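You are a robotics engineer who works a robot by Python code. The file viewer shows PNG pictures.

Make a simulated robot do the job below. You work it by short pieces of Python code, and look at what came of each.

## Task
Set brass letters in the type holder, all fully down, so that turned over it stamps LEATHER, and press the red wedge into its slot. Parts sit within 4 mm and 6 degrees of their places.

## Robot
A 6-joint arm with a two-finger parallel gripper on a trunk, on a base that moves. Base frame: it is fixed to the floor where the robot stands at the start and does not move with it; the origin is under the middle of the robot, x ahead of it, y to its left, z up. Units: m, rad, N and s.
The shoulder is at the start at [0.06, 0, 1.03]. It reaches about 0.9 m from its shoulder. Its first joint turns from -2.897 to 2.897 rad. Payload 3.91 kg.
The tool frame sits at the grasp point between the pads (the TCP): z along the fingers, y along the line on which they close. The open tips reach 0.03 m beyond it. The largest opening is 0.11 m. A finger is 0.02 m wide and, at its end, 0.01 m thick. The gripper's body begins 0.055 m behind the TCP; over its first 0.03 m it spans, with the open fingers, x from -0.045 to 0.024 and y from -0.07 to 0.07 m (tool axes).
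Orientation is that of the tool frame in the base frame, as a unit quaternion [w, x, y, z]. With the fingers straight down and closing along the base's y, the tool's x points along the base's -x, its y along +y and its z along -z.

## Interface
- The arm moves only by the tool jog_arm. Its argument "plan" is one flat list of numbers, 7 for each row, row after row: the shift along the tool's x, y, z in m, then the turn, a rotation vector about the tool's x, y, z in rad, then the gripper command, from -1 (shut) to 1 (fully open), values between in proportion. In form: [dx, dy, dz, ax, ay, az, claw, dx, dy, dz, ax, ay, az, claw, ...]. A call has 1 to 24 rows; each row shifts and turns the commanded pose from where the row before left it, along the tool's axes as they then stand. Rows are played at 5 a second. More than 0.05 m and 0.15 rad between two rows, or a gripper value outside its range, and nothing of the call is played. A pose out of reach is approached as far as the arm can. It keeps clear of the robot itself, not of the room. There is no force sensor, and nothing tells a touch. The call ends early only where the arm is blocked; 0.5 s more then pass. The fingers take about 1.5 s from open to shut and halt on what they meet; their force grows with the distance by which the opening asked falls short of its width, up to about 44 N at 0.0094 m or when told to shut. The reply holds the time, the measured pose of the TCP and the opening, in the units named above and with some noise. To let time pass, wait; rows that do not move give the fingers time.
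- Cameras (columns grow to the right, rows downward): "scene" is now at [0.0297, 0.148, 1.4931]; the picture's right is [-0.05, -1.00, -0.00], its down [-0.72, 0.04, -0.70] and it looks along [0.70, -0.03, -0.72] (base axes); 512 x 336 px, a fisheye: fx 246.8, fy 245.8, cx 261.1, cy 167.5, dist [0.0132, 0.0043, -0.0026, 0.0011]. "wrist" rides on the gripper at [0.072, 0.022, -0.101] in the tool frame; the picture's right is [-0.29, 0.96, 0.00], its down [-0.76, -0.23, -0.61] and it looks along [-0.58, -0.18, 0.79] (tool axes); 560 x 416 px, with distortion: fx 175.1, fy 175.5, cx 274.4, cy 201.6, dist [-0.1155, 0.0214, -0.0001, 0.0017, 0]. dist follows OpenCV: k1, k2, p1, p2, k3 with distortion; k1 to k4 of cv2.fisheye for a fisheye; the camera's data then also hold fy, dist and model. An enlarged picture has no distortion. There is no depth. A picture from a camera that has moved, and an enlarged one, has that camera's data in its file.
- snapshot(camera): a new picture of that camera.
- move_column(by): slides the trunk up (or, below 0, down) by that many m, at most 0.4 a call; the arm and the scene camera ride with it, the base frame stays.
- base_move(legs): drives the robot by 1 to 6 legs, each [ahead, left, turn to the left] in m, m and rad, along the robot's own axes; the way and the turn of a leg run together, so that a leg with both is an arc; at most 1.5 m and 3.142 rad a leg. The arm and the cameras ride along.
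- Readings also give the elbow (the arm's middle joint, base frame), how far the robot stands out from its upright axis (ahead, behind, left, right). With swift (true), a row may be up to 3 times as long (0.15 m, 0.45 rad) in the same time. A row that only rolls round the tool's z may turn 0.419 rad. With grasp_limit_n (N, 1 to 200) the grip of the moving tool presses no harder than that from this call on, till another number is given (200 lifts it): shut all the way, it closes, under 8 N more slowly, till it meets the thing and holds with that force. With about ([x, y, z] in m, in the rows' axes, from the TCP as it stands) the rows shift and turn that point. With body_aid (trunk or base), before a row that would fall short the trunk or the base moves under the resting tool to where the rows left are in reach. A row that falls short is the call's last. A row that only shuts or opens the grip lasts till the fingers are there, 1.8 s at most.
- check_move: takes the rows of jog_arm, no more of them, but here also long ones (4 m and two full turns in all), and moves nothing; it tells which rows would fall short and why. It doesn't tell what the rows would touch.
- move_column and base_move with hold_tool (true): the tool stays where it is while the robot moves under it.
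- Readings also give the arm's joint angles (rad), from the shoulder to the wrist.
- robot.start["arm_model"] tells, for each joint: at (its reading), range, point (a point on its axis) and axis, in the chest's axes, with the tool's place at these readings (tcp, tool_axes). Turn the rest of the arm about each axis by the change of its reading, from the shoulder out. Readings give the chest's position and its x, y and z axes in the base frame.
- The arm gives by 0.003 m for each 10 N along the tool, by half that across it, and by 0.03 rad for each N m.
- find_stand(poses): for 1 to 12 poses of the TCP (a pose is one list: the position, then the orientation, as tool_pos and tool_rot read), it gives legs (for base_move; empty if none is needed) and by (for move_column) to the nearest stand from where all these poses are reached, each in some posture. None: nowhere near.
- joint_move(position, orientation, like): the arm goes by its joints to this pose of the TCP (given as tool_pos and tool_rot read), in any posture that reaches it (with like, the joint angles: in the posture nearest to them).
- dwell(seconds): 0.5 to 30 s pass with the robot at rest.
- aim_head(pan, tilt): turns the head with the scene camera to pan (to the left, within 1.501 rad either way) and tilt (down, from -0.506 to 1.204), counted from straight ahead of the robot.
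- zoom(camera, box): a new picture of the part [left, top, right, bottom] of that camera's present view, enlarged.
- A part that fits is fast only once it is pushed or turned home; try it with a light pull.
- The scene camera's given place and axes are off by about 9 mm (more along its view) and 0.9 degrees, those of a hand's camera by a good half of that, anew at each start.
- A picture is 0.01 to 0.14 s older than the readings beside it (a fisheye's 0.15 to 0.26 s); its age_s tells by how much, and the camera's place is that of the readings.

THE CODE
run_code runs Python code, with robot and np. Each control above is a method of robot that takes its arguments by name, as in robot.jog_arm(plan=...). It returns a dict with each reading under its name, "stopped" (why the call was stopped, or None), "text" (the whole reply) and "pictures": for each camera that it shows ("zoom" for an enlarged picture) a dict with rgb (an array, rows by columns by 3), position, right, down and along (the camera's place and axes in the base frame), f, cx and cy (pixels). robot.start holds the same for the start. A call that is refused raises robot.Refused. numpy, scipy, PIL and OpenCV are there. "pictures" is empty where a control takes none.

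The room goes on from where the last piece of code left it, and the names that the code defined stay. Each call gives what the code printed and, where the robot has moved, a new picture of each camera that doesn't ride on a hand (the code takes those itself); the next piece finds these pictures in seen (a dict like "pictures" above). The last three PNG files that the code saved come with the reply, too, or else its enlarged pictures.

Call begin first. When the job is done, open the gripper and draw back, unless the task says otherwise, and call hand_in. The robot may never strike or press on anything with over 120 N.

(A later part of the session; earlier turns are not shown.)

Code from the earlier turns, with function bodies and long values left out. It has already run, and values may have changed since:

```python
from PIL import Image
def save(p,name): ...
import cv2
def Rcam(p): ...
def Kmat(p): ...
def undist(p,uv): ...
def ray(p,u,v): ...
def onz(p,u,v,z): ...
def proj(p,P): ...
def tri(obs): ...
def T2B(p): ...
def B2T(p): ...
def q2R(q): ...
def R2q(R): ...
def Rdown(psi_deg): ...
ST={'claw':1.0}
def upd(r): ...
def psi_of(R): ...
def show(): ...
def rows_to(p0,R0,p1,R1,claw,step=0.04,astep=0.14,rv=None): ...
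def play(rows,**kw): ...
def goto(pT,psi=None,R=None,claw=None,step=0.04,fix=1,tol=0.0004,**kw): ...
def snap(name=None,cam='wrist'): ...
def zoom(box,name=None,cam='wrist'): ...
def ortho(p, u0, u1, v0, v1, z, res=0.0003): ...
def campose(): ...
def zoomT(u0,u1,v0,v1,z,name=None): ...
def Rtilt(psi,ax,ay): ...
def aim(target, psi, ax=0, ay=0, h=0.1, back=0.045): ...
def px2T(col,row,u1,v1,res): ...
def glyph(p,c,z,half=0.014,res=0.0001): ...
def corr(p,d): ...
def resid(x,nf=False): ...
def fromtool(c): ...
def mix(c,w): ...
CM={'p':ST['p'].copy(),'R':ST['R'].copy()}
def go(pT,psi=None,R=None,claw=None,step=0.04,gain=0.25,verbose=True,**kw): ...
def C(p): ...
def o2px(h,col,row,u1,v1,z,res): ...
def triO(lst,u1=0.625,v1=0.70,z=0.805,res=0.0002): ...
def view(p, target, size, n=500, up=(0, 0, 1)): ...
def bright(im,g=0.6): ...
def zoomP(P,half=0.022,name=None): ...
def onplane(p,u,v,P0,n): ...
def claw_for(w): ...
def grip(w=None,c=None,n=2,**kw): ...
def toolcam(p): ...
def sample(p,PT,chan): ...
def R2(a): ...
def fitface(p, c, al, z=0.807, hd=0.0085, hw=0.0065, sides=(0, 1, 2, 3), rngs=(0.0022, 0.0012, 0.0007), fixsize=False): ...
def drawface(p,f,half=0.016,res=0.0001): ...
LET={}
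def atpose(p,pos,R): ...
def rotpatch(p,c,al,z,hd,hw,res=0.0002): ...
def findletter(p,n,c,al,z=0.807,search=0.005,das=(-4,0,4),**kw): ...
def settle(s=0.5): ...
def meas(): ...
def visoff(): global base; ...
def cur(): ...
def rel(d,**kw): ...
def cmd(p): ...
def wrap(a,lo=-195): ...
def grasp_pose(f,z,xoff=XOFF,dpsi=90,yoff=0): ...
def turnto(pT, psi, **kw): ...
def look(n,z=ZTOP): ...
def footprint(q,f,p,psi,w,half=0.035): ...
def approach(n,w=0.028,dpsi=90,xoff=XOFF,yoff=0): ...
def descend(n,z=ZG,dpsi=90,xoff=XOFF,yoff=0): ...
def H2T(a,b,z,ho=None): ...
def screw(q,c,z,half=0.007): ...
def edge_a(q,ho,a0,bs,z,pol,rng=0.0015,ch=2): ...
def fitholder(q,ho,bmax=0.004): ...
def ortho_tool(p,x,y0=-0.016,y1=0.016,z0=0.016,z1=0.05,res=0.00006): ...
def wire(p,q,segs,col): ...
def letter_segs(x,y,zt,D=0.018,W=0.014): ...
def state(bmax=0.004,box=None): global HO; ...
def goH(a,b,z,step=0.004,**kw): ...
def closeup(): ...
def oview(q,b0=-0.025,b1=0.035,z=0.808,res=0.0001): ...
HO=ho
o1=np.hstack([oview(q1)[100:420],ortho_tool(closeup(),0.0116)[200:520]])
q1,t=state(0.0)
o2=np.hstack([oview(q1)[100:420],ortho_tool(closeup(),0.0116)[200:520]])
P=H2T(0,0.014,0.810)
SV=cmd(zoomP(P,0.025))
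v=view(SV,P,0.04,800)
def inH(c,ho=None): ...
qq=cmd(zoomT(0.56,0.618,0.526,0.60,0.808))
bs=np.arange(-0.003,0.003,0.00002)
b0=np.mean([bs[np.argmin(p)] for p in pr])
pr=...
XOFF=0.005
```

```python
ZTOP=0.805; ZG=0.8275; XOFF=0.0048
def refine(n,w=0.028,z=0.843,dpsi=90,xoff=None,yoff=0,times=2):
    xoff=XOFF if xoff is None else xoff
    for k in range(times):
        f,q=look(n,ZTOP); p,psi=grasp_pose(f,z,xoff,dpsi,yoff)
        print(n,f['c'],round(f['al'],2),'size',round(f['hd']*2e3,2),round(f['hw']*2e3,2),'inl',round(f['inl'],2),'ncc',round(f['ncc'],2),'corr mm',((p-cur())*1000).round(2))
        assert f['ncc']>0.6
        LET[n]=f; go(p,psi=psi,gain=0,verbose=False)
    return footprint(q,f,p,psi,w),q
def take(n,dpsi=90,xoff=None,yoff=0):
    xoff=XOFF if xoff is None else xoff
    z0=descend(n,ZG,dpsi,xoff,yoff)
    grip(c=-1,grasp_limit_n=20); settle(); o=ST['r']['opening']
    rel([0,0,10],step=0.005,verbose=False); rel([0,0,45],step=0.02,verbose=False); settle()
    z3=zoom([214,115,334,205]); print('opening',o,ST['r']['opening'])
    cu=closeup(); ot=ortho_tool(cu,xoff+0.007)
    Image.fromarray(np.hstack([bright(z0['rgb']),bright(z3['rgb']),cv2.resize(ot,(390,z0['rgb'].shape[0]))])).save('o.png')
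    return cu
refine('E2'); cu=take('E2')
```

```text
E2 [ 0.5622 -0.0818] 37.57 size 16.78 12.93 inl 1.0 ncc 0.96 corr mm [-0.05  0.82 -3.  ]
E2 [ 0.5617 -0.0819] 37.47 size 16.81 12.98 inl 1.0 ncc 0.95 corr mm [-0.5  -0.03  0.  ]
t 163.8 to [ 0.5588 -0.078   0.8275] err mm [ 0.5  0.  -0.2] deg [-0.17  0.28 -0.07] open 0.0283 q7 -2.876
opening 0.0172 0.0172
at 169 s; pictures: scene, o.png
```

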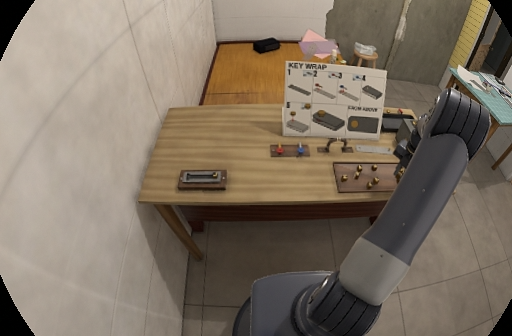

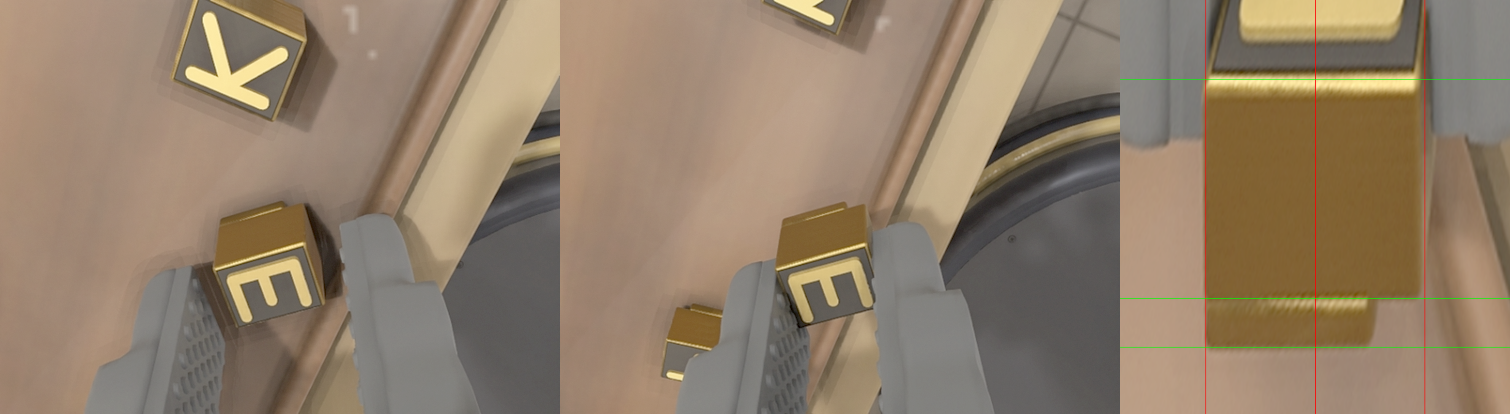

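```python
ZF=0.8203; PLACED=['L']; BPOS={'L':7.1}
def state2(verbose=True):
    global HO
    settle(); tb=inH(cur())[1]/1000
    z=zoomT(0.56,0.618,max(0.526,cur()[1]-0.085),cur()[1]+0.010,0.808); q=cmd(z)
    ho=dict(HO); bs=np.arange(max(-0.008,tb-0.07),tb-0.018,0.001)
    for rng in (0.0025,0.0008):
        a1=edge_a(q,ho,0.022,bs,0.808,-1,rng=rng)[0];a2=edge_a(q,ho,-0.022,bs,0.808,1,rng=rng)[0]
        m1=np.median(a1);m2=np.median(a2); ho['c']=H2T((m1+m2)/2,0,0,ho)[:2]
    from scipy.stats import theilslopes
    sl=[-np.degrees(theilslopes(a,bs)[0]) for a in(a1,a2)]
    dz=(q['position'][2]-0.808)*(1-0.044/(m1-m2))   # true height = commanded - dz
    q2=dict(q); q2['position']=q['position']-np.array([0,0,dz])
    a1=edge_a(q2,ho,0.022,bs,0.808,-1,rng=0.001)[0];a2=edge_a(q2,ho,-0.022,bs,0.808,1,rng=0.001)[0]
    ho['c']=H2T((np.median(a1)+np.median(a2))/2,0,0,ho)[:2]
    fs={}
    for n in PLACED[-4:]:
        f=findletter(q2,n,H2T(0,BPOS[n]/1000,0,ho)[:2],ho['al'],ZF,search=0.003,das=(0,)); fs[n]=f
    ref=[n for n in fs if fs[n]['ncc']>0.7]
    if tb<0.07:
        sc,dia=screw(q2,H2T(0,-0.0199,0,ho)[:2],0.799); db=inH(sc,ho)[1]+19.9; src='screw %.2f'%dia
    else: db=inH(fs[ref[0]]['c'],ho)[1]-BPOS[ref[0]]; src=ref[0]
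    ho['c']=H2T(0,db/1000,0,ho)[:2]; HO=ho
    t=inH(cur()); S=dict(q=q2,t=t,z=cur()[2]-dz,dz=dz,L={n:(*inH(f['c']),f['al']-ho['al'],f['ncc']) for n,f in fs.items()})
    if verbose: print('TCP a,b',t.round(2),'z cmd %.4f vis %.4f read %.4f'%(cur()[2],S['z'],ST['p'][2]),'slope',np.round(sl,2),'spread',np.round([np.std(a1)*1e3,np.std(a2)*1e3],2),src,{n:np.round(v,2).tolist() for n,v in S['L'].items()},'open',ST['r']['opening'])
    return S
def sview(S):
    tb=S['t'][1]/1000; return oview(S['q'],tb-0.045,tb+0.015)[60:460,:600]
def carry(btcp):
    p=cur(); turnto([0.60,p[1]+0.08 if p[1]<0.1 else p[1],0.90],np.clip(wrap(psi_of(CM['R'])[0],-205),-100,100),verbose=False)
    turnto(H2T(0,btcp/1000,0.90),90+HO['al'],verbose=False)
    go(H2T(0,btcp/1000,0.875),psi=90+HO['al']); settle()
    go(H2T(0,btcp/1000,0.872),psi=90+HO['al'])
bt=BPOS['L']+7+11.8+2.0
carry(bt); S=state2(); Image.fromarray(sview(S)).save('o.png')
```

```text
t 174.7 to [0.5893 0.5818 0.875 ] err mm [-0.8 -1.2  0.3] deg [-0.12 -0.19  0.03] open 0.0172 q7 -0.951
t 175.6 to [0.5893 0.5818 0.872 ] err mm [ 0.3  1.3 -1.2] deg [-0.12 -0.19  0.03] open 0.0172 q7 -0.951
TCP a,b [ 0.47 27.81] z cmd 0.8717 vis 0.8709 read 0.8709 slope [-0. -0.] spread [0.03 0.03] screw 6.48 {'L': [0.64, 7.31, 0.05, 0.97]} open 0.0172
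at 176 s; pictures: scene, o.png
```

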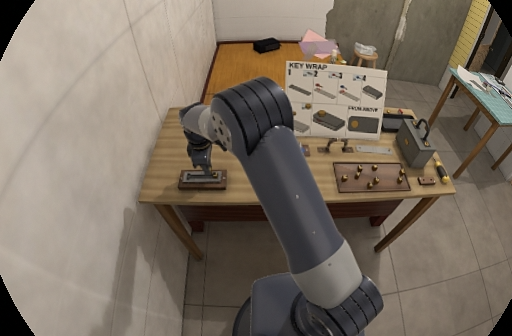

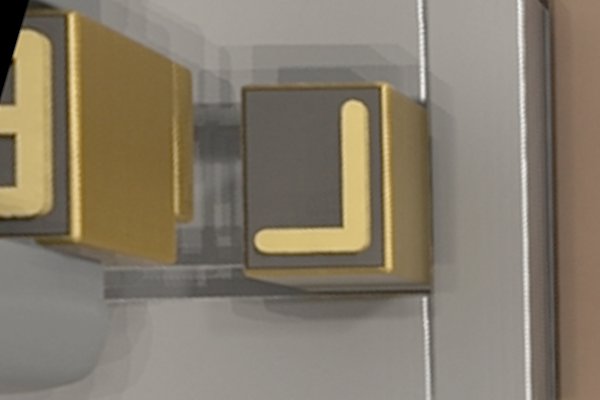

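```python
def insert(n,S,XF=11.8,gap=2.0,push=0.6,last=None):
    last=PLACED[-1]; bf=S['L'][last][1]+7.0; bt=bf+XF+gap; ims=[]
    off=S['dz']   # commanded minus true height
    def stage(a,b,z,step=0.003,chk=True):
        goH(a,b,z+off,step=step); s=state2(); ims.append(sview(s))
        if chk and s['z']-z>0.0018: raise RuntimeError('blocked %.4f'%(s['z']-z))
        return s
    try:
        s=stage(-0.6,bt,0.8555,0.006); off=0.5*(off+s['dz'])
        if s['t'][0]>0.2 or s['t'][1]<bt-1.2: s=stage(-0.6,bt,0.8555)
        goH(-0.6,bt,0.850+off,step=0.003)
        s=stage(0.15,bt,0.850)
        if abs(s['t'][0]-0.1)>0.5: s=stage(0.15,bt,0.850)
        s=stage(0.15,bt,0.8440,0.002)
        s=stage(0.1,bf+XF-push,0.8440,0.001)
        s=stage(0.1,s['t'][1],0.8420,0.002,chk=False)
    finally:
        while len(ims)%2: ims.append(ims[-1]*0)
        Image.fromarray(np.vstack([np.hstack(ims[i:i+2]) for i in range(0,len(ims),2)])).save('o.png')
    return s
S=insert('E2',S)
```

```text
TCP a,b [ 0.6  27.23] z cmd 0.8563 vis 0.8557 read 0.8560 slope [0.14 0.21] spread [0.03 0.03] screw 6.49 {'L': [0.67, 7.28, -0.02, 0.97]} open 0.0172
TCP a,b [-0.54 28.17] z cmd 0.8562 vis 0.8553 read 0.8563 slope [-0. -0.] spread [0.03 0.02] screw 6.47 {'L': [0.71, 7.19, -0.04, 0.97]} open 0.0172
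TCP a,b [-0.33 29.73] z cmd 0.8507 vis 0.8499 read 0.8504 slope [-0.   0.1] spread [0.02 0.03] screw 6.47 {'L': [0.72, 7.25, 0.0, 0.97]} open 0.0172
TCP a,b [-0.17 27.89] z cmd 0.8447 vis 0.8435 read 0.8431 slope [-0.    0.14] spread [0.02 0.02] screw 6.49 {'L': [0.69, 7.29, 0.08, 0.97]} open 0.0172
TCP a,b [ 0.31 26.3 ] z cmd 0.8447 vis 0.8444 read 0.8447 slope [-0. -0.] spread [0.03 0.02] screw 6.50 {'L': [0.73, 6.96, -0.18, 0.97]} open 0.0172
TCP a,b [ 0.38 25.93] z cmd 0.8427 vis 0.8425 read 0.8435 slope [-0. -0.] spread [0.03 0.02] screw 6.47 {'L': [0.76, 6.65, -0.3, 0.97]} open 0.0172
at 184 s; pictures: scene, o.png
```

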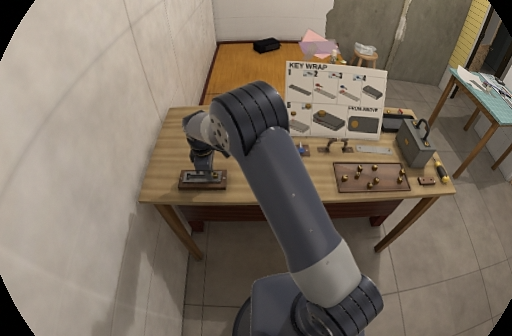

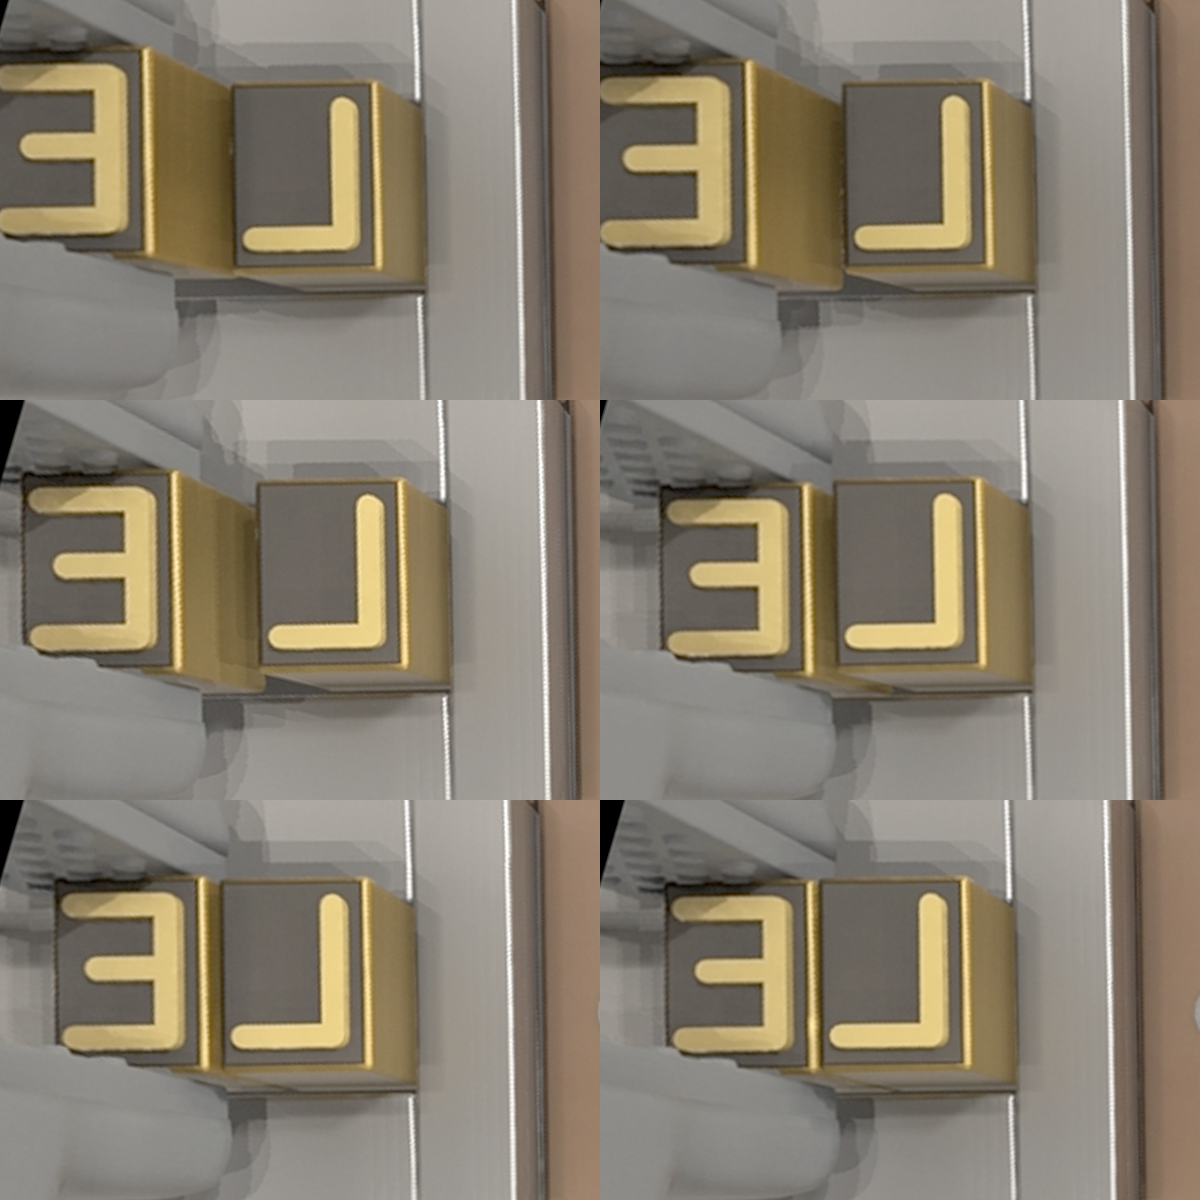

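```python
def release(n,S):
    grip(0.026); PLACED.append(n); BPOS[n]=BPOS[PLACED[-2]]+14.0
    t=inH(cur()); goH(t[0],t[1],0.858,step=0.005); goH(t[0],t[1]+6,0.868,step=0.01)
    s=state2()
    for k in s['L']:
        if s['L'][k][3]>0.7 and (t[1]<64 or k==n): BPOS[k]=s['L'][k][1]
    Image.fromarray(sview(s)).save('o1.png'); return s
S=release('E2',S)
def totray(n,w=0.028,dpsi=90,xoff=None,yoff=0):
    xoff=XOFF if xoff is None else xoff
    t=cur(); go([t[0],t[1],0.90],verbose=False)
    p,psi=grasp_pose(LET[n],0.90,xoff,dpsi,yoff)
    turnto([p[0],p[1]+0.06,0.90],psi,claw=claw_for(w),verbose=False); go(p,psi=psi,verbose=False)
    p[2]=0.875; go(p,psi=psi); p[2]=0.852; go(p,psi=psi)
totray('A',0.024)
settle(); zz=cmd(zoomP([0.615,0.052,0.803],0.04))
for n in 'AF':
    LET[n]=f=findletter(zz,n,LET[n]['c'],LET[n]['al'],ZTOP); print(n,f)
p,psi=grasp_pose(LET['A'],0.85,XOFF)
def corners(f,D=0.018,W=0.014): return np.array([f['c']+R2(np.radians(f['al']))@np.array([a*D/2,b*W/2]) for a,b in[(1,1),(1,-1),(-1,-1),(-1,1)]])
Rg=Rdown(psi); print('F corners in grasp tool frame',np.array([(Rg.T@T2B(np.r_[c-p[:2],0]))[:2] for c in corners(LET['F'])])*1000)
Image.fromarray(footprint(zz,LET['A'],p,psi,0.024,0.042)).save('o.png')
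```

```text
TCP a,b [ 0.3  30.91] z cmd 0.8680 vis 0.8679 read 0.8693 slope [-0. -0.] spread [0.02 0.03] screw 6.52 {'L': [0.53, 6.93, 0.04, 0.97], 'E2': [0.39, 20.85, -0.03, 0.96]} open 0.0261
t 196.4 to [0.6029 0.0522 0.875 ] err mm [ 0.3  0.4 -0.5] deg [-0.    0.16 -0.39] open 0.0239 q7 1.564
t 197.0 to [0.6029 0.0522 0.852 ] err mm [ 0.5  1.1 -0.7] deg [ 0.   -0.16  0.12] open 0.0239 q7 1.552
A {'c': array([0.6037, 0.0565]), 'al': np.float64(158.5765765454357), 'hd': np.float64(0.008374312015866572), 'hw': np.float64(0.0064654695240803535), 'inl': 1.0, 'z': 0.805, 'ncc': 0.9522091150283813}
F {'c': array([0.635 , 0.0378]), 'al': np.float64(180.65328445509223), 'hd': np.float64(0.008368829102228803), 'hw': np.float64(0.0064866301341903595), 'inl': 1.0, 'z': 0.805, 'ncc': 0.9532577991485596}
F corners in grasp tool frame [[-11.0167  30.3023]
 [  1.9569  25.0404]
 [  8.7221  41.7207]
 [ -4.2514  46.9825]]
at 197 s; pictures: scene, o1.png, o.png
```

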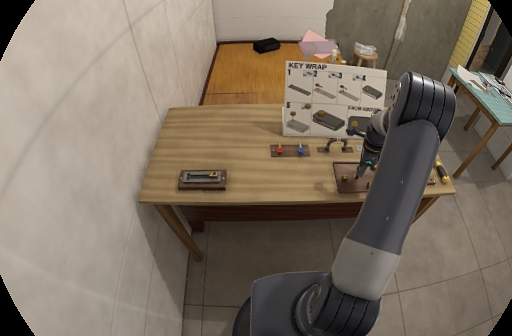

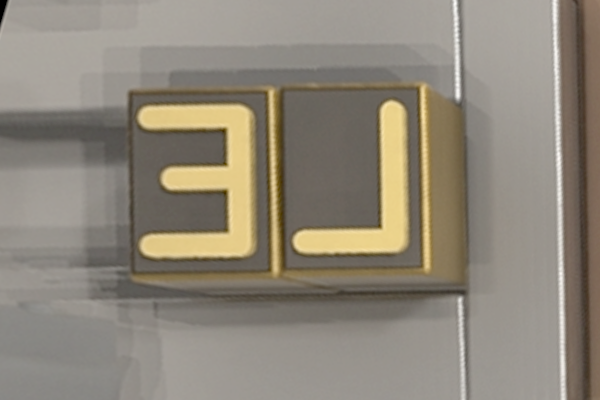

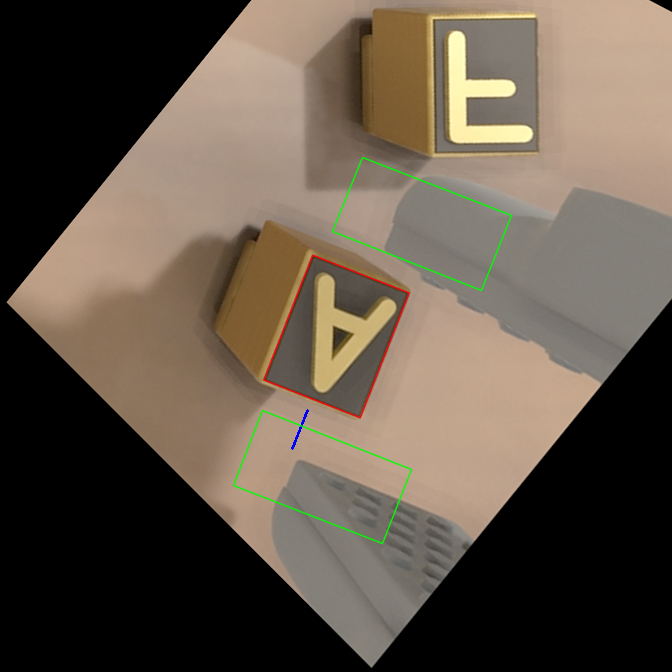

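```python
refine('A',0.024,z=0.843,times=1); refine('A',0.024,z=0.840,times=2); cu=take('A')
```

```text
A [0.6037 0.0566] 158.55 size 16.75 12.87 inl 1.0 ncc 0.94 corr mm [-1.04 -0.38 -8.82]
A [0.6043 0.0571] 159.09 size 16.66 12.8 inl 0.99 ncc 0.93 corr mm [ 0.58  0.55 -3.  ]
A [0.6035 0.0576] 158.84 size 16.68 12.85 inl 0.99 ncc 0.93 corr mm [-0.79  0.47  0.  ]
t 201.2 to [0.6018 0.0531 0.8275] err mm [ 0.7 -0.7  0. ] deg [-0.08 -0.08  0.23] open 0.0239 q7 1.536
opening 0.017 0.017
at 206 s; pictures: scene, o.png
```

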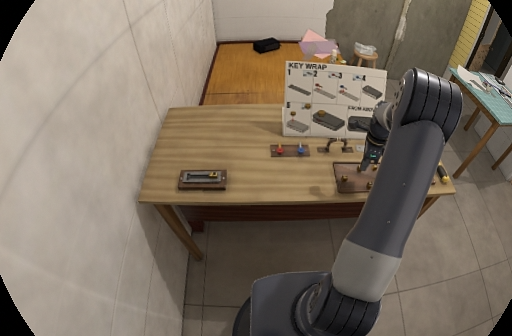

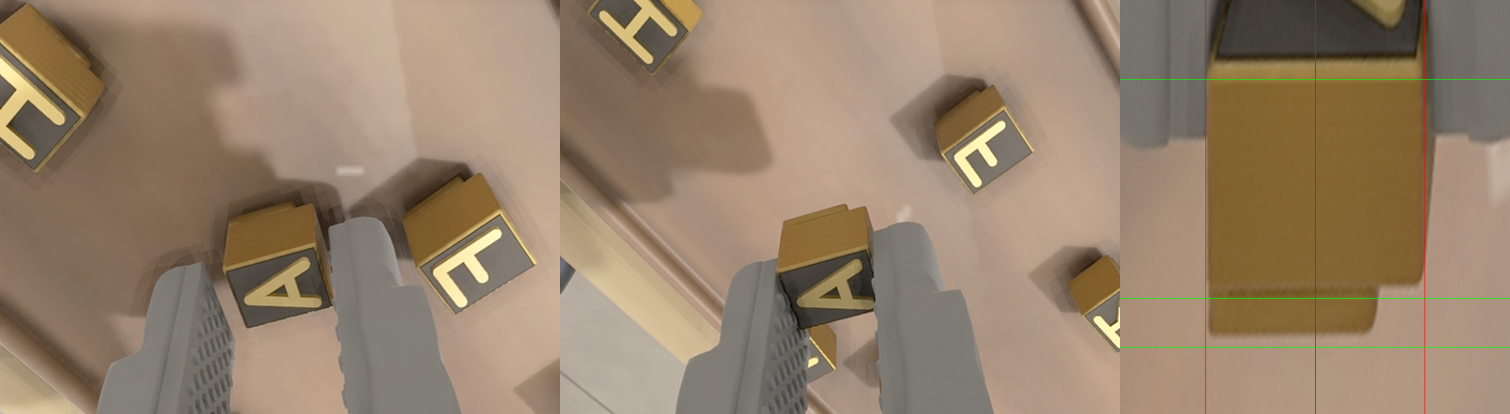

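```python
XF=11.35
carry(BPOS[PLACED[-1]]+7+XF+2.0); S=state2(); S=insert('A',S,XF=XF,push=0.4)
```

```text
t 213.1 to [0.5878 0.5955 0.875 ] err mm [-0.2  0.1 -0.6] deg [ 0.06  0.1  -0.22] open 0.017 q7 -0.929
t 214.2 to [0.5878 0.5955 0.872 ] err mm [ 0.3  0.6 -1.2] deg [ 0.06  0.1  -0.22] open 0.017 q7 -0.929
TCP a,b [-0.13 42.23] z cmd 0.8717 vis 0.8714 read 0.8709 slope [ 0.17 -0.  ] spread [0.04 0.04] screw 6.52 {'L': [0.64, 6.93, 0.46, 0.97], 'E2': [0.45, 20.76, -0.0, 0.97]} open 0.017
TCP a,b [-1.08 41.63] z cmd 0.8558 vis 0.8555 read 0.8571 slope [0.26 0.32] spread [0.04 0.07] screw 6.48 {'L': [0.69, 6.83, 0.4, 0.97], 'E2': [0.48, 20.68, 0.13, 0.97]} open 0.017
TCP a,b [-0.03 40.96] z cmd 0.8504 vis 0.8500 read 0.8503 slope [0.21 0.16] spread [0.05 0.07] screw 6.50 {'L': [0.63, 6.88, 0.34, 0.96], 'E2': [0.41, 20.78, 0.19, 0.97]} open 0.017
TCP a,b [ 0.21 41.21] z cmd 0.8444 vis 0.8451 read 0.8447 slope [0.21 0.2 ] spread [0.05 0.05] screw 6.51 {'L': [0.59, 6.94, 0.32, 0.97], 'E2': [0.38, 20.89, 0.19, 0.97]} open 0.0171
TCP a,b [ 0.25 39.39] z cmd 0.8444 vis 0.8447 read 0.8442 slope [0.21 0.19] spread [0.04 0.06] screw 6.48 {'L': [0.64, 6.76, 0.25, 0.97], 'E2': [0.43, 20.63, -0.05, 0.97]} open 0.017
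TCP a,b [ 0.25 39.35] z cmd 0.8424 vis 0.8433 read 0.8440 slope [0.19 0.15] spread [0.06 0.07] screw 6.50 {'L': [0.69, 6.76, 0.13, 0.97], 'E2': [0.5, 20.62, -0.11, 0.97]} open 0.017
at 222 s; pictures: scene, o.png
```

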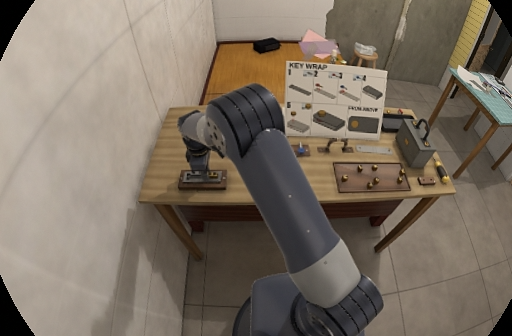

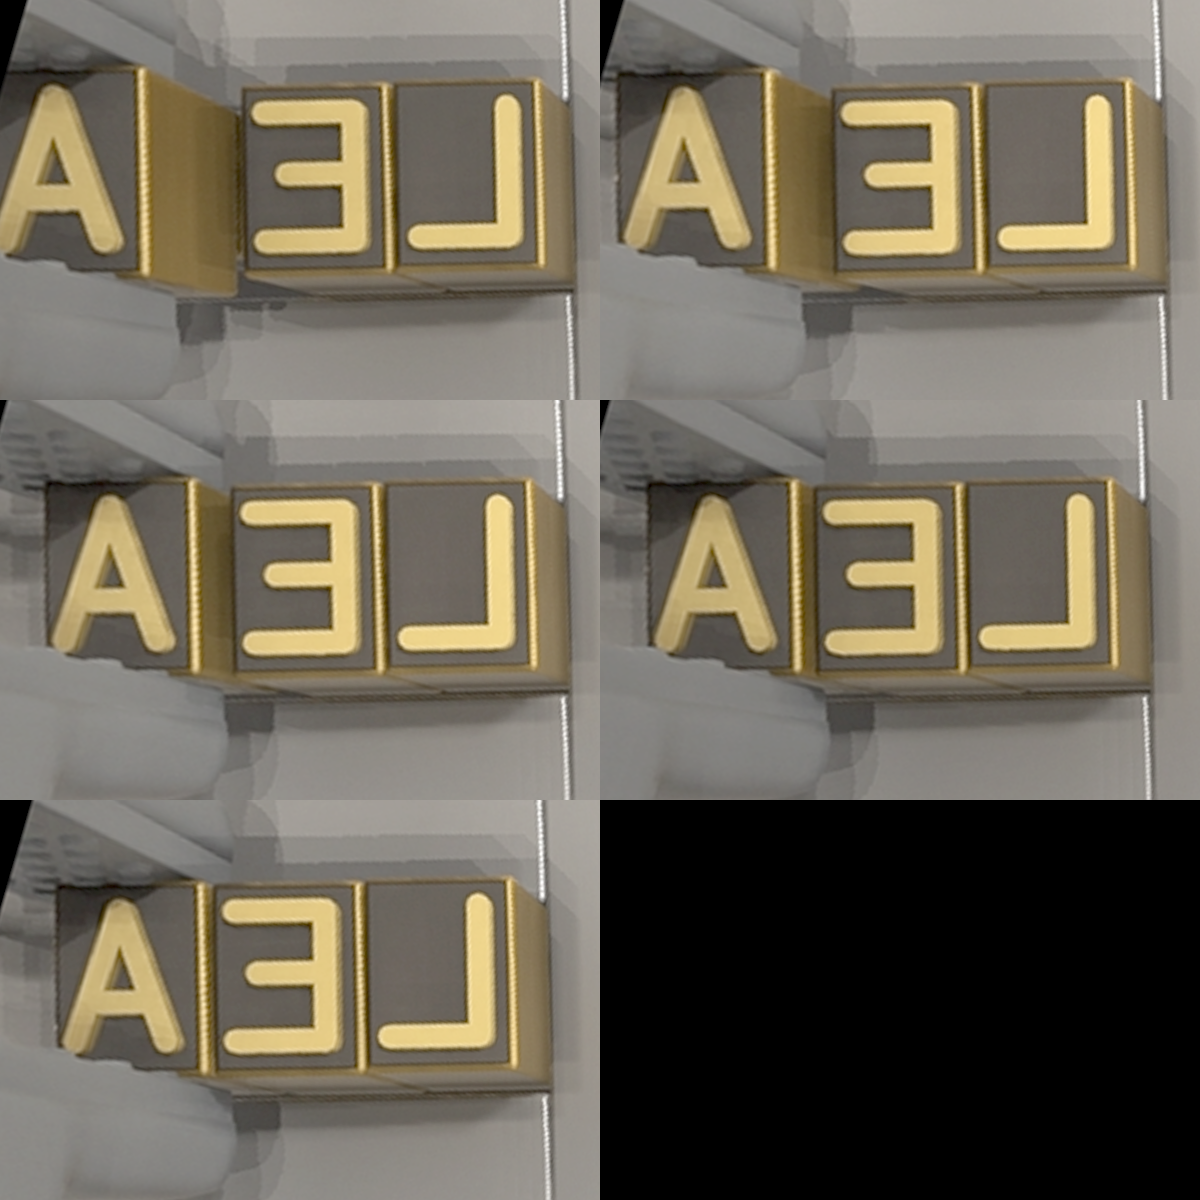

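```python
S=release('A',S)
totray('T'); im,q=refine('T',times=3); Image.fromarray(np.hstack([im,cv2.resize(bright(q['rgb']),(754,560))])).save('o.png')
```

```text
TCP a,b [ 0.26 43.54] z cmd 0.8680 vis 0.8678 read 0.8680 slope [-0.24 -0.  ] spread [0.05 0.06] screw 6.53 {'L': [0.63, 6.79, -0.07, 0.96], 'E2': [0.54, 20.86, -0.05, 0.97], 'A': [0.68, 34.77, -0.33, 0.97]} open 0.026
t 233.4 to [0.5598 0.0136 0.875 ] err mm [0.5 0.1 1.4] deg [ 0.32  0.06 -0.03] open 0.0281 q7 1.159
t 234.1 to [0.5598 0.0136 0.852 ] err mm [0.8 0.2 1.2] deg [ 0.25 -0.04 -0.03] open 0.0281 q7 1.157
T [0.5598 0.0189] 174.53 size 16.53 12.73 inl 0.99 ncc 0.91 corr mm [-0.69  0.52 -9.3 ]
T [0.5604 0.0194] 174.62 size 16.58 12.75 inl 0.99 ncc 0.91 corr mm [0.68 0.49 0.  ]
T [0.5603 0.0188] 174.77 size 16.65 12.79 inl 0.99 ncc 0.9 corr mm [-0.12 -0.64  0.  ]
at 237 s; pictures: scene, o1.png, o.png
```

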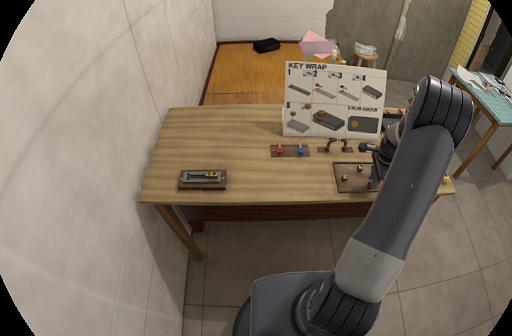

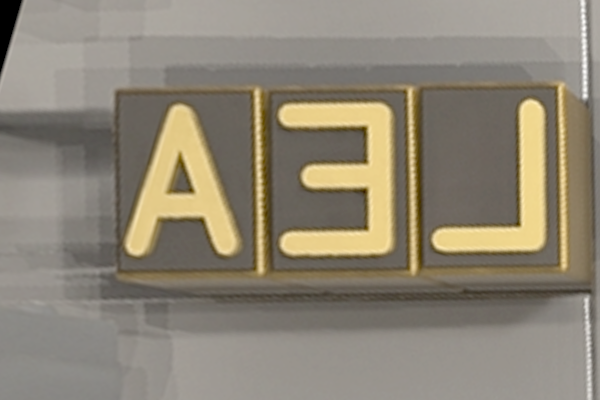

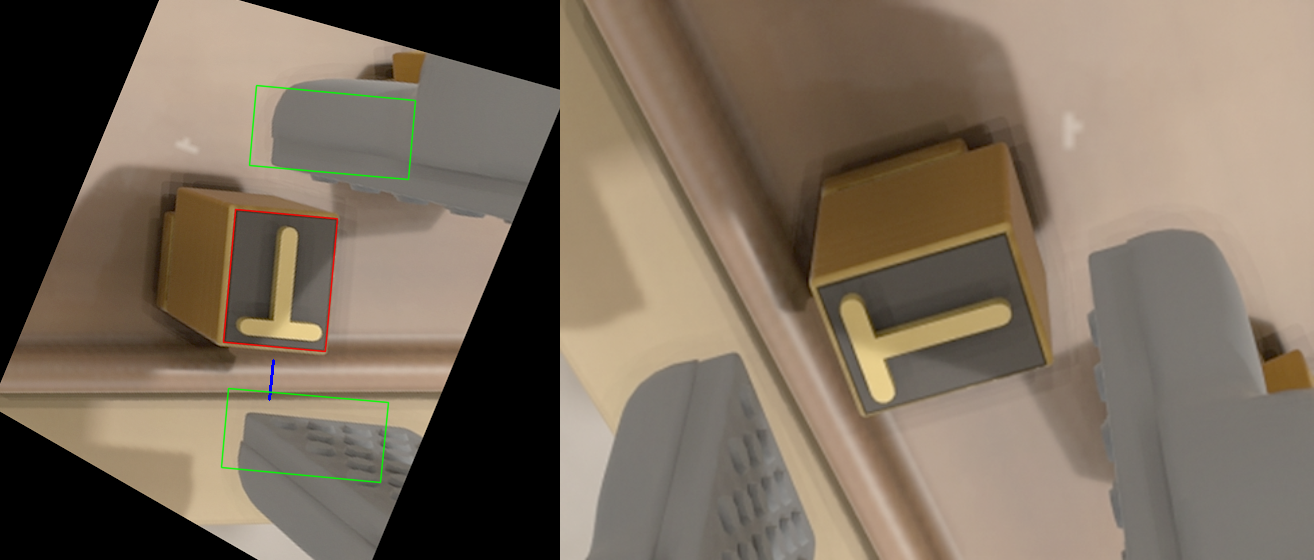

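```python
cu=take('T')
```

```text
t 237.8 to [0.5599 0.014  0.8275] err mm [ 0.1 -0.8 -0.1] deg [-0.19  0.13  0.11] open 0.0281 q7 1.159
opening 0.0171 0.0171
at 242 s; pictures: scene, o.png
```

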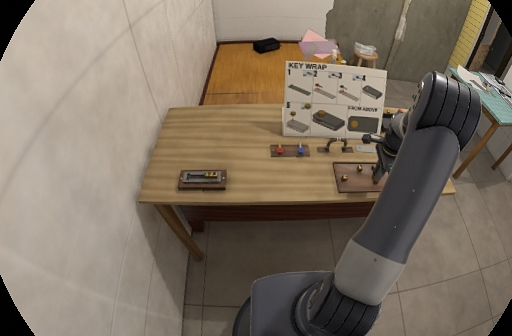

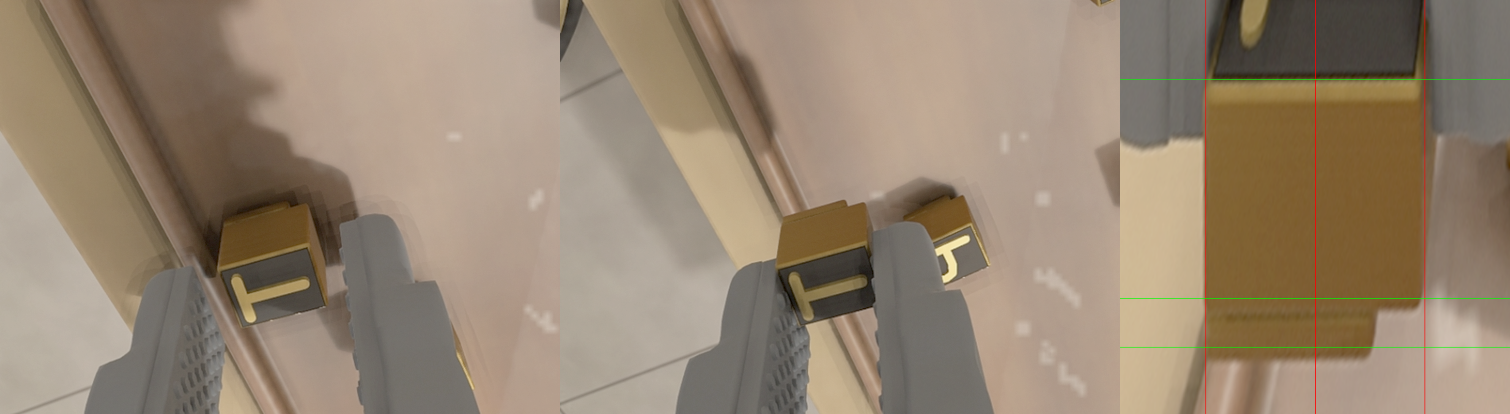

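```python
XF=12.1
carry(BPOS[PLACED[-1]]+7+XF+2.0); S=state2(); S=insert('T',S,XF=XF,push=0.3)
```

```text
t 250.3 to [0.588 0.61  0.875] err mm [-0.5  1.1 -0.1] deg [ 0.    0.   -0.06] open 0.0171 q7 -0.911
t 251.4 to [0.588 0.61  0.872] err mm [0.6 0.5 0.2] deg [ 0.    0.   -0.06] open 0.0171 q7 -0.909
TCP a,b [ 0.27 55.47] z cmd 0.8720 vis 0.8711 read 0.8720 slope [0.06 0.07] spread [0.03 0.06] screw 6.58 {'L': [0.66, 6.84, 0.19, 0.96], 'E2': [0.49, 20.86, 0.26, 0.97], 'A': [0.57, 34.78, 0.01, 0.98]} open 0.0171
TCP a,b [-0.95 55.98] z cmd 0.8564 vis 0.8551 read 0.8554 slope [0.07 0.14] spread [0.03 0.07] screw 6.58 {'L': [0.72, 6.75, 0.19, 0.97], 'E2': [0.56, 20.76, 0.29, 0.97], 'A': [0.64, 34.7, 0.08, 0.97]} open 0.0171
TCP a,b [ 0.24 55.52] z cmd 0.8511 vis 0.8498 read 0.8505 slope [0.05 0.16] spread [0.03 0.08] screw 6.59 {'L': [0.67, 6.83, 0.23, 0.96], 'E2': [0.5, 20.88, 0.27, 0.98], 'A': [0.56, 34.87, 0.0, 0.98]} open 0.0171
TCP a,b [-0.51 56.11] z cmd 0.8451 vis 0.8436 read 0.8440 slope [0.08 0.31] spread [0.03 0.08] screw 6.58 {'L': [0.72, 6.82, 0.26, 0.97], 'E2': [0.55, 20.86, 0.3, 0.97], 'A': [0.62, 34.86, 0.06, 0.98]} open 0.0171
TCP a,b [ 0.32 54.82] z cmd 0.8451 vis 0.8443 read 0.8445 slope [-0.    0.06] spread [0.03 0.06] screw 6.59 {'L': [0.62, 6.85, 0.2, 0.97], 'E2': [0.46, 20.89, 0.3, 0.98], 'A': [0.53, 34.88, 0.18, 0.98]} open 0.0172
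TCP a,b [ 0.1  53.96] z cmd 0.8431 vis 0.8430 read 0.8430 slope [-0.    0.23] spread [0.03 0.07] screw 6.58 {'L': [0.65, 6.83, 0.28, 0.96], 'E2': [0.48, 20.74, 0.09, 0.97], 'A': [0.51, 34.7, -0.11, 0.98]} open 0.0171
at 259 s; pictures: scene, o.png
```

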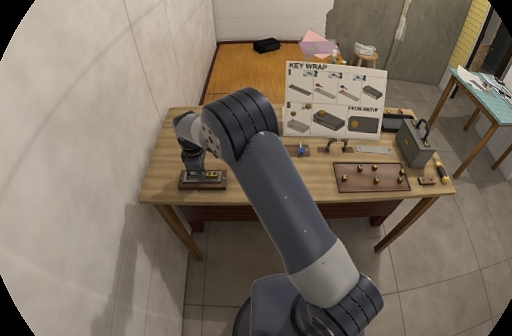

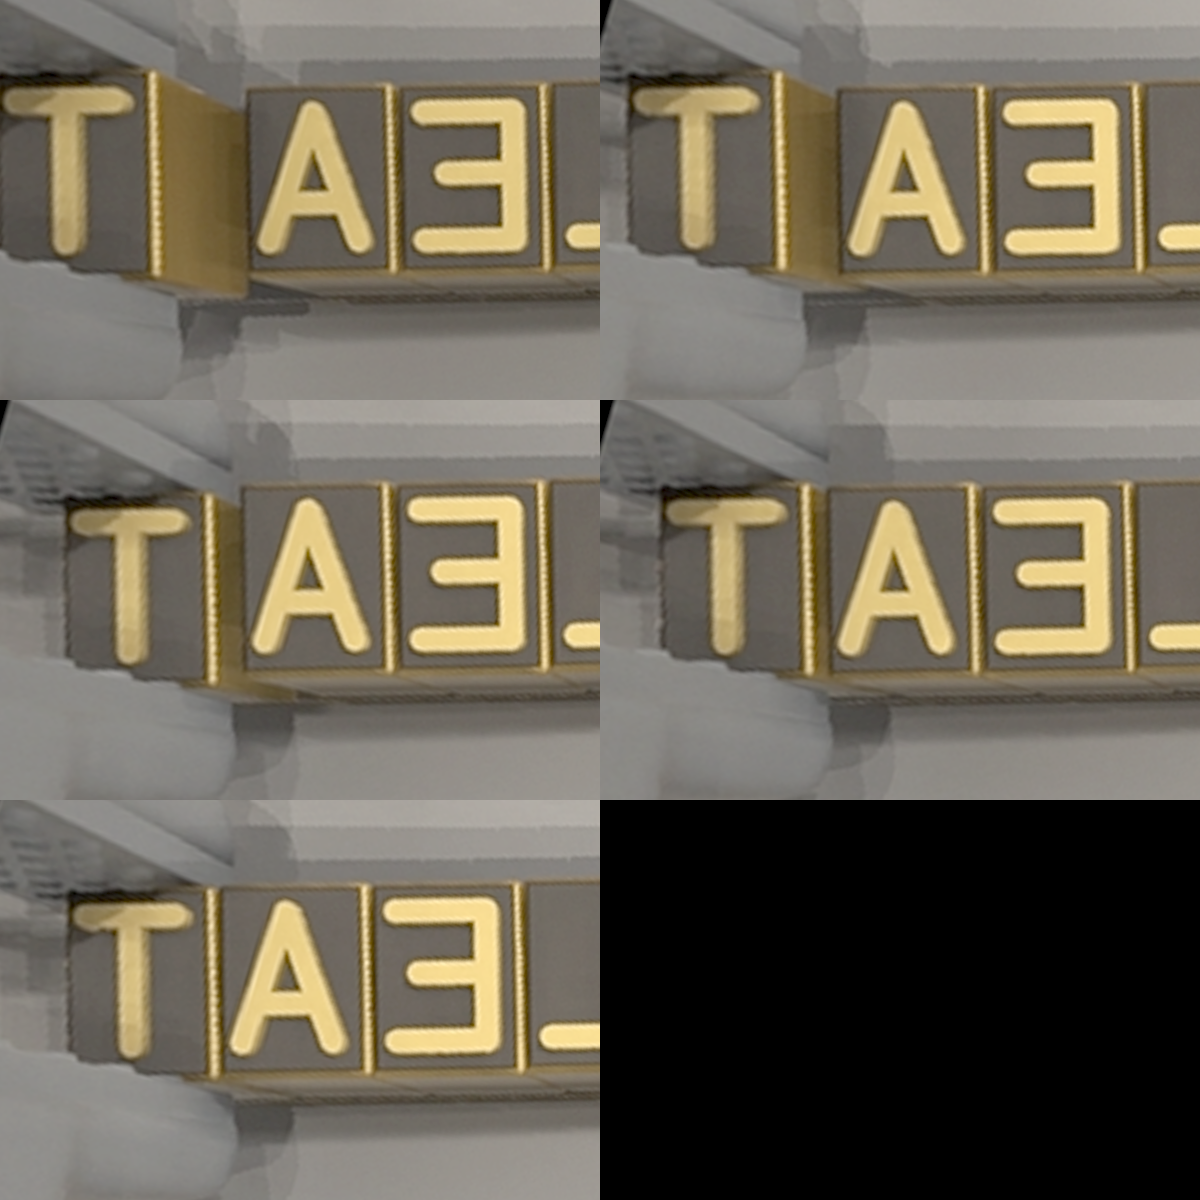

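```python
S=release('T',S)
totray('H'); im,q=refine('H',times=3); Image.fromarray(np.hstack([im,cv2.resize(bright(q['rgb']),(754,560))])).save('o.png')
```

```text
TCP a,b [ 0.39 59.02] z cmd 0.8680 vis 0.8666 read 0.8680 slope [0.05 0.21] spread [0.02 0.08] screw 6.58 {'L': [0.64, 6.84, 0.31, 0.96], 'E2': [0.46, 20.72, 0.18, 0.97], 'A': [0.49, 34.63, 0.02, 0.97], 'T': [0.44, 48.48, -0.34, 0.99]} open 0.0257
t 272.8 to [0.5868 0.1083 0.875 ] err mm [ 0.1 -1.5 -0.2] deg [-0.17  0.19  0.17] open 0.028 q7 2.751
t 273.3 to [0.5868 0.1083 0.852 ] err mm [2.3 0.2 0.4] deg [-0.25  0.05  0.17] open 0.028 q7 2.754
H [0.5909 0.1083] 95.19 size 16.63 12.71 inl 0.99 ncc 0.94 corr mm [-1.3  -0.51 -9.1 ]
H [0.5903 0.1085] 95.33 size 16.72 12.83 inl 1.0 ncc 0.95 corr mm [-0.62  0.18  0.  ]
H [0.5897 0.1077] 95.48 size 16.79 12.88 inl 1.0 ncc 0.94 corr mm [-0.62 -0.82  0.  ]
at 277 s; pictures: scene, o1.png, o.png
```

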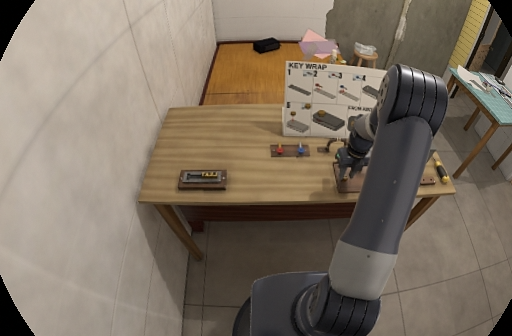

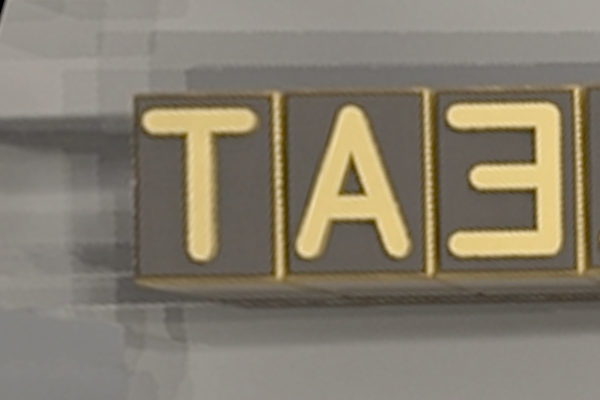

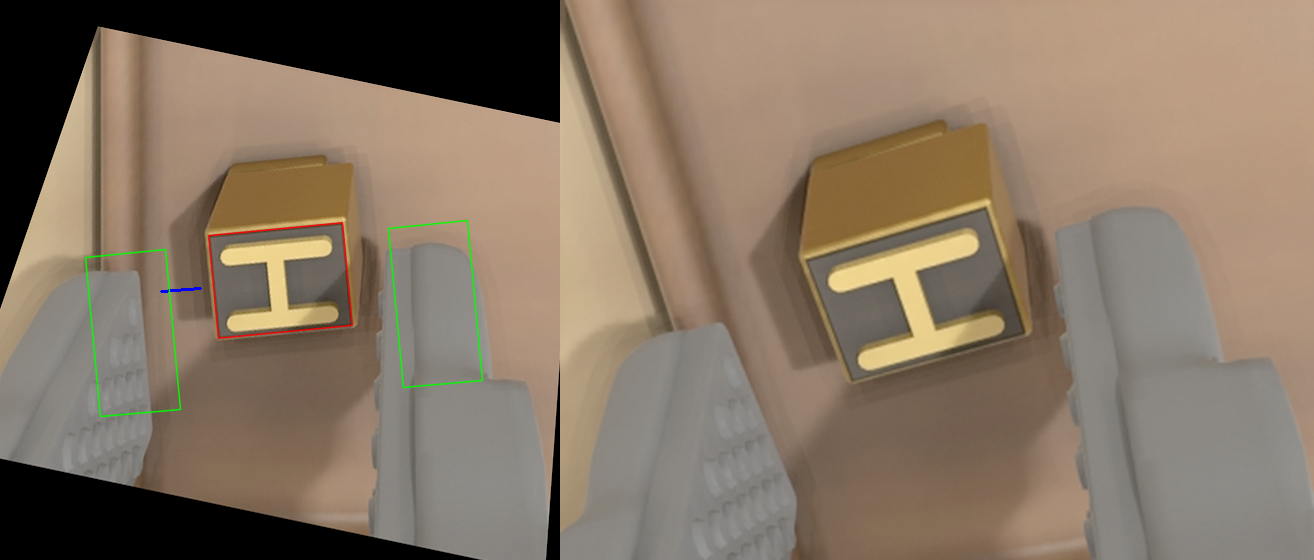

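```python
refine('H',times=1); cu=take('H')
```

```text
H [0.5905 0.1078] 95.69 size 16.75 12.89 inl 1.0 ncc 0.96 corr mm [0.81 0.09 0.  ]
t 278.5 to [0.5857 0.1073 0.8275] err mm [-0.6  0.6 -0.5] deg [ 0.17 -0.19 -0.01] open 0.028 q7 2.737
opening 0.0173 0.0173
at 283 s; pictures: scene, o.png
```

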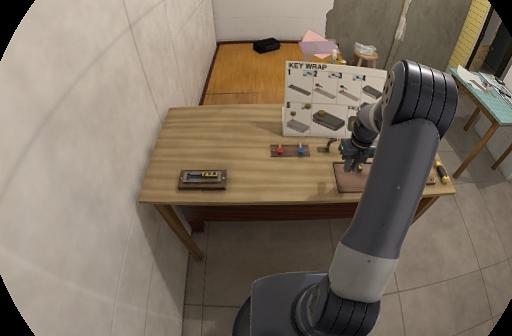

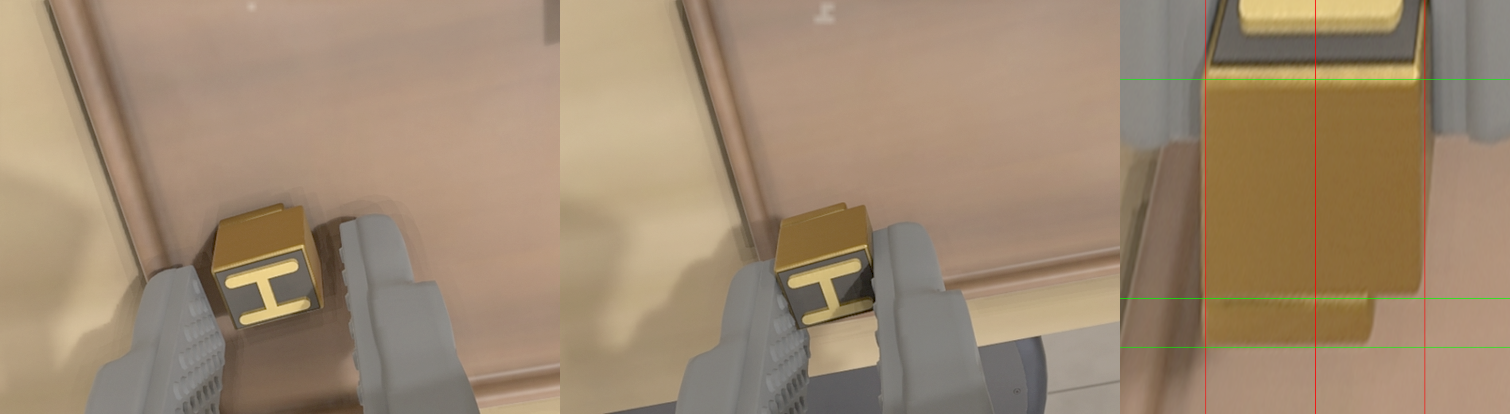

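```python
XF=11.7
carry(BPOS[PLACED[-1]]+7+XF+2.0); S=state2(); S=insert('H',S,XF=XF,push=0.3)
```

```text
t 292.9 to [0.5881 0.6245 0.875 ] err mm [-0.5 -1.5  0. ] deg [0.  0.  0.1] open 0.0173 q7 -0.894
t 294.0 to [0.5881 0.6245 0.872 ] err mm [-0.7  0.3 -0.7] deg [0.  0.  0.1] open 0.0173 q7 -0.894
TCP a,b [ 0.09 70.16] z cmd 0.8718 vis 0.8713 read 0.8715 slope [0.05 0.12] spread [0.03 0.07] screw 6.61 {'L': [0.64, 6.93, 0.21, 0.96], 'E2': [0.47, 20.84, 0.1, 0.97], 'A': [0.5, 34.74, -0.11, 0.97], 'T': [0.45, 48.58, -0.29, 0.99]} open 0.0173
TCP a,b [ 0.16 69.53] z cmd 0.8561 vis 0.8552 read 0.8565 slope [-0.    0.17] spread [0.03 0.08] screw 6.59 {'L': [0.66, 6.93, 0.29, 0.95], 'E2': [0.5, 20.8, 0.06, 0.97], 'A': [0.54, 34.69, -0.13, 0.97], 'T': [0.47, 48.61, -0.22, 0.98]} open 0.0173
TCP a,b [ 0.3  68.96] z cmd 0.8507 vis 0.8496 read 0.8500 slope [-0.    0.15] spread [0.03 0.08] screw 6.62 {'L': [0.65, 6.92, 0.18, 0.96], 'E2': [0.48, 20.82, 0.14, 0.97], 'A': [0.51, 34.72, -0.1, 0.97], 'T': [0.47, 48.6, -0.37, 0.98]} open 0.0173
TCP a,b [ 0.27 69.46] z cmd 0.8447 vis 0.8442 read 0.8443 slope [-0.   0.2] spread [0.03 0.08] screw 6.63 {'L': [0.62, 6.91, 0.23, 0.96], 'E2': [0.48, 20.81, 0.12, 0.97], 'A': [0.5, 34.69, -0.18, 0.97], 'T': [0.46, 48.61, -0.3, 0.98]} open 0.0173
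TCP a,b [-0.12 68.08] z cmd 0.8447 vis 0.8440 read 0.8447 slope [-0.    0.14] spread [0.03 0.07] screw 6.61 {'L': [0.65, 6.92, 0.02, 0.96], 'E2': [0.47, 20.77, 0.09, 0.97], 'A': [0.47, 34.62, 0.12, 0.97], 'T': [0.38, 48.49, -0.15, 0.98]} open 0.0173
TCP a,b [ 0.29 68.08] z cmd 0.8427 vis 0.8411 read 0.8406 slope [-0.    0.05] spread [0.02 0.07] screw 6.63 {'L': [0.64, 6.91, 0.23, 0.96], 'E2': [0.47, 20.76, 0.12, 0.97], 'A': [0.48, 34.64, -0.02, 0.97], 'T': [0.43, 48.51, -0.07, 0.99]} open 0.0173
at 302 s; pictures: scene, o.png
```

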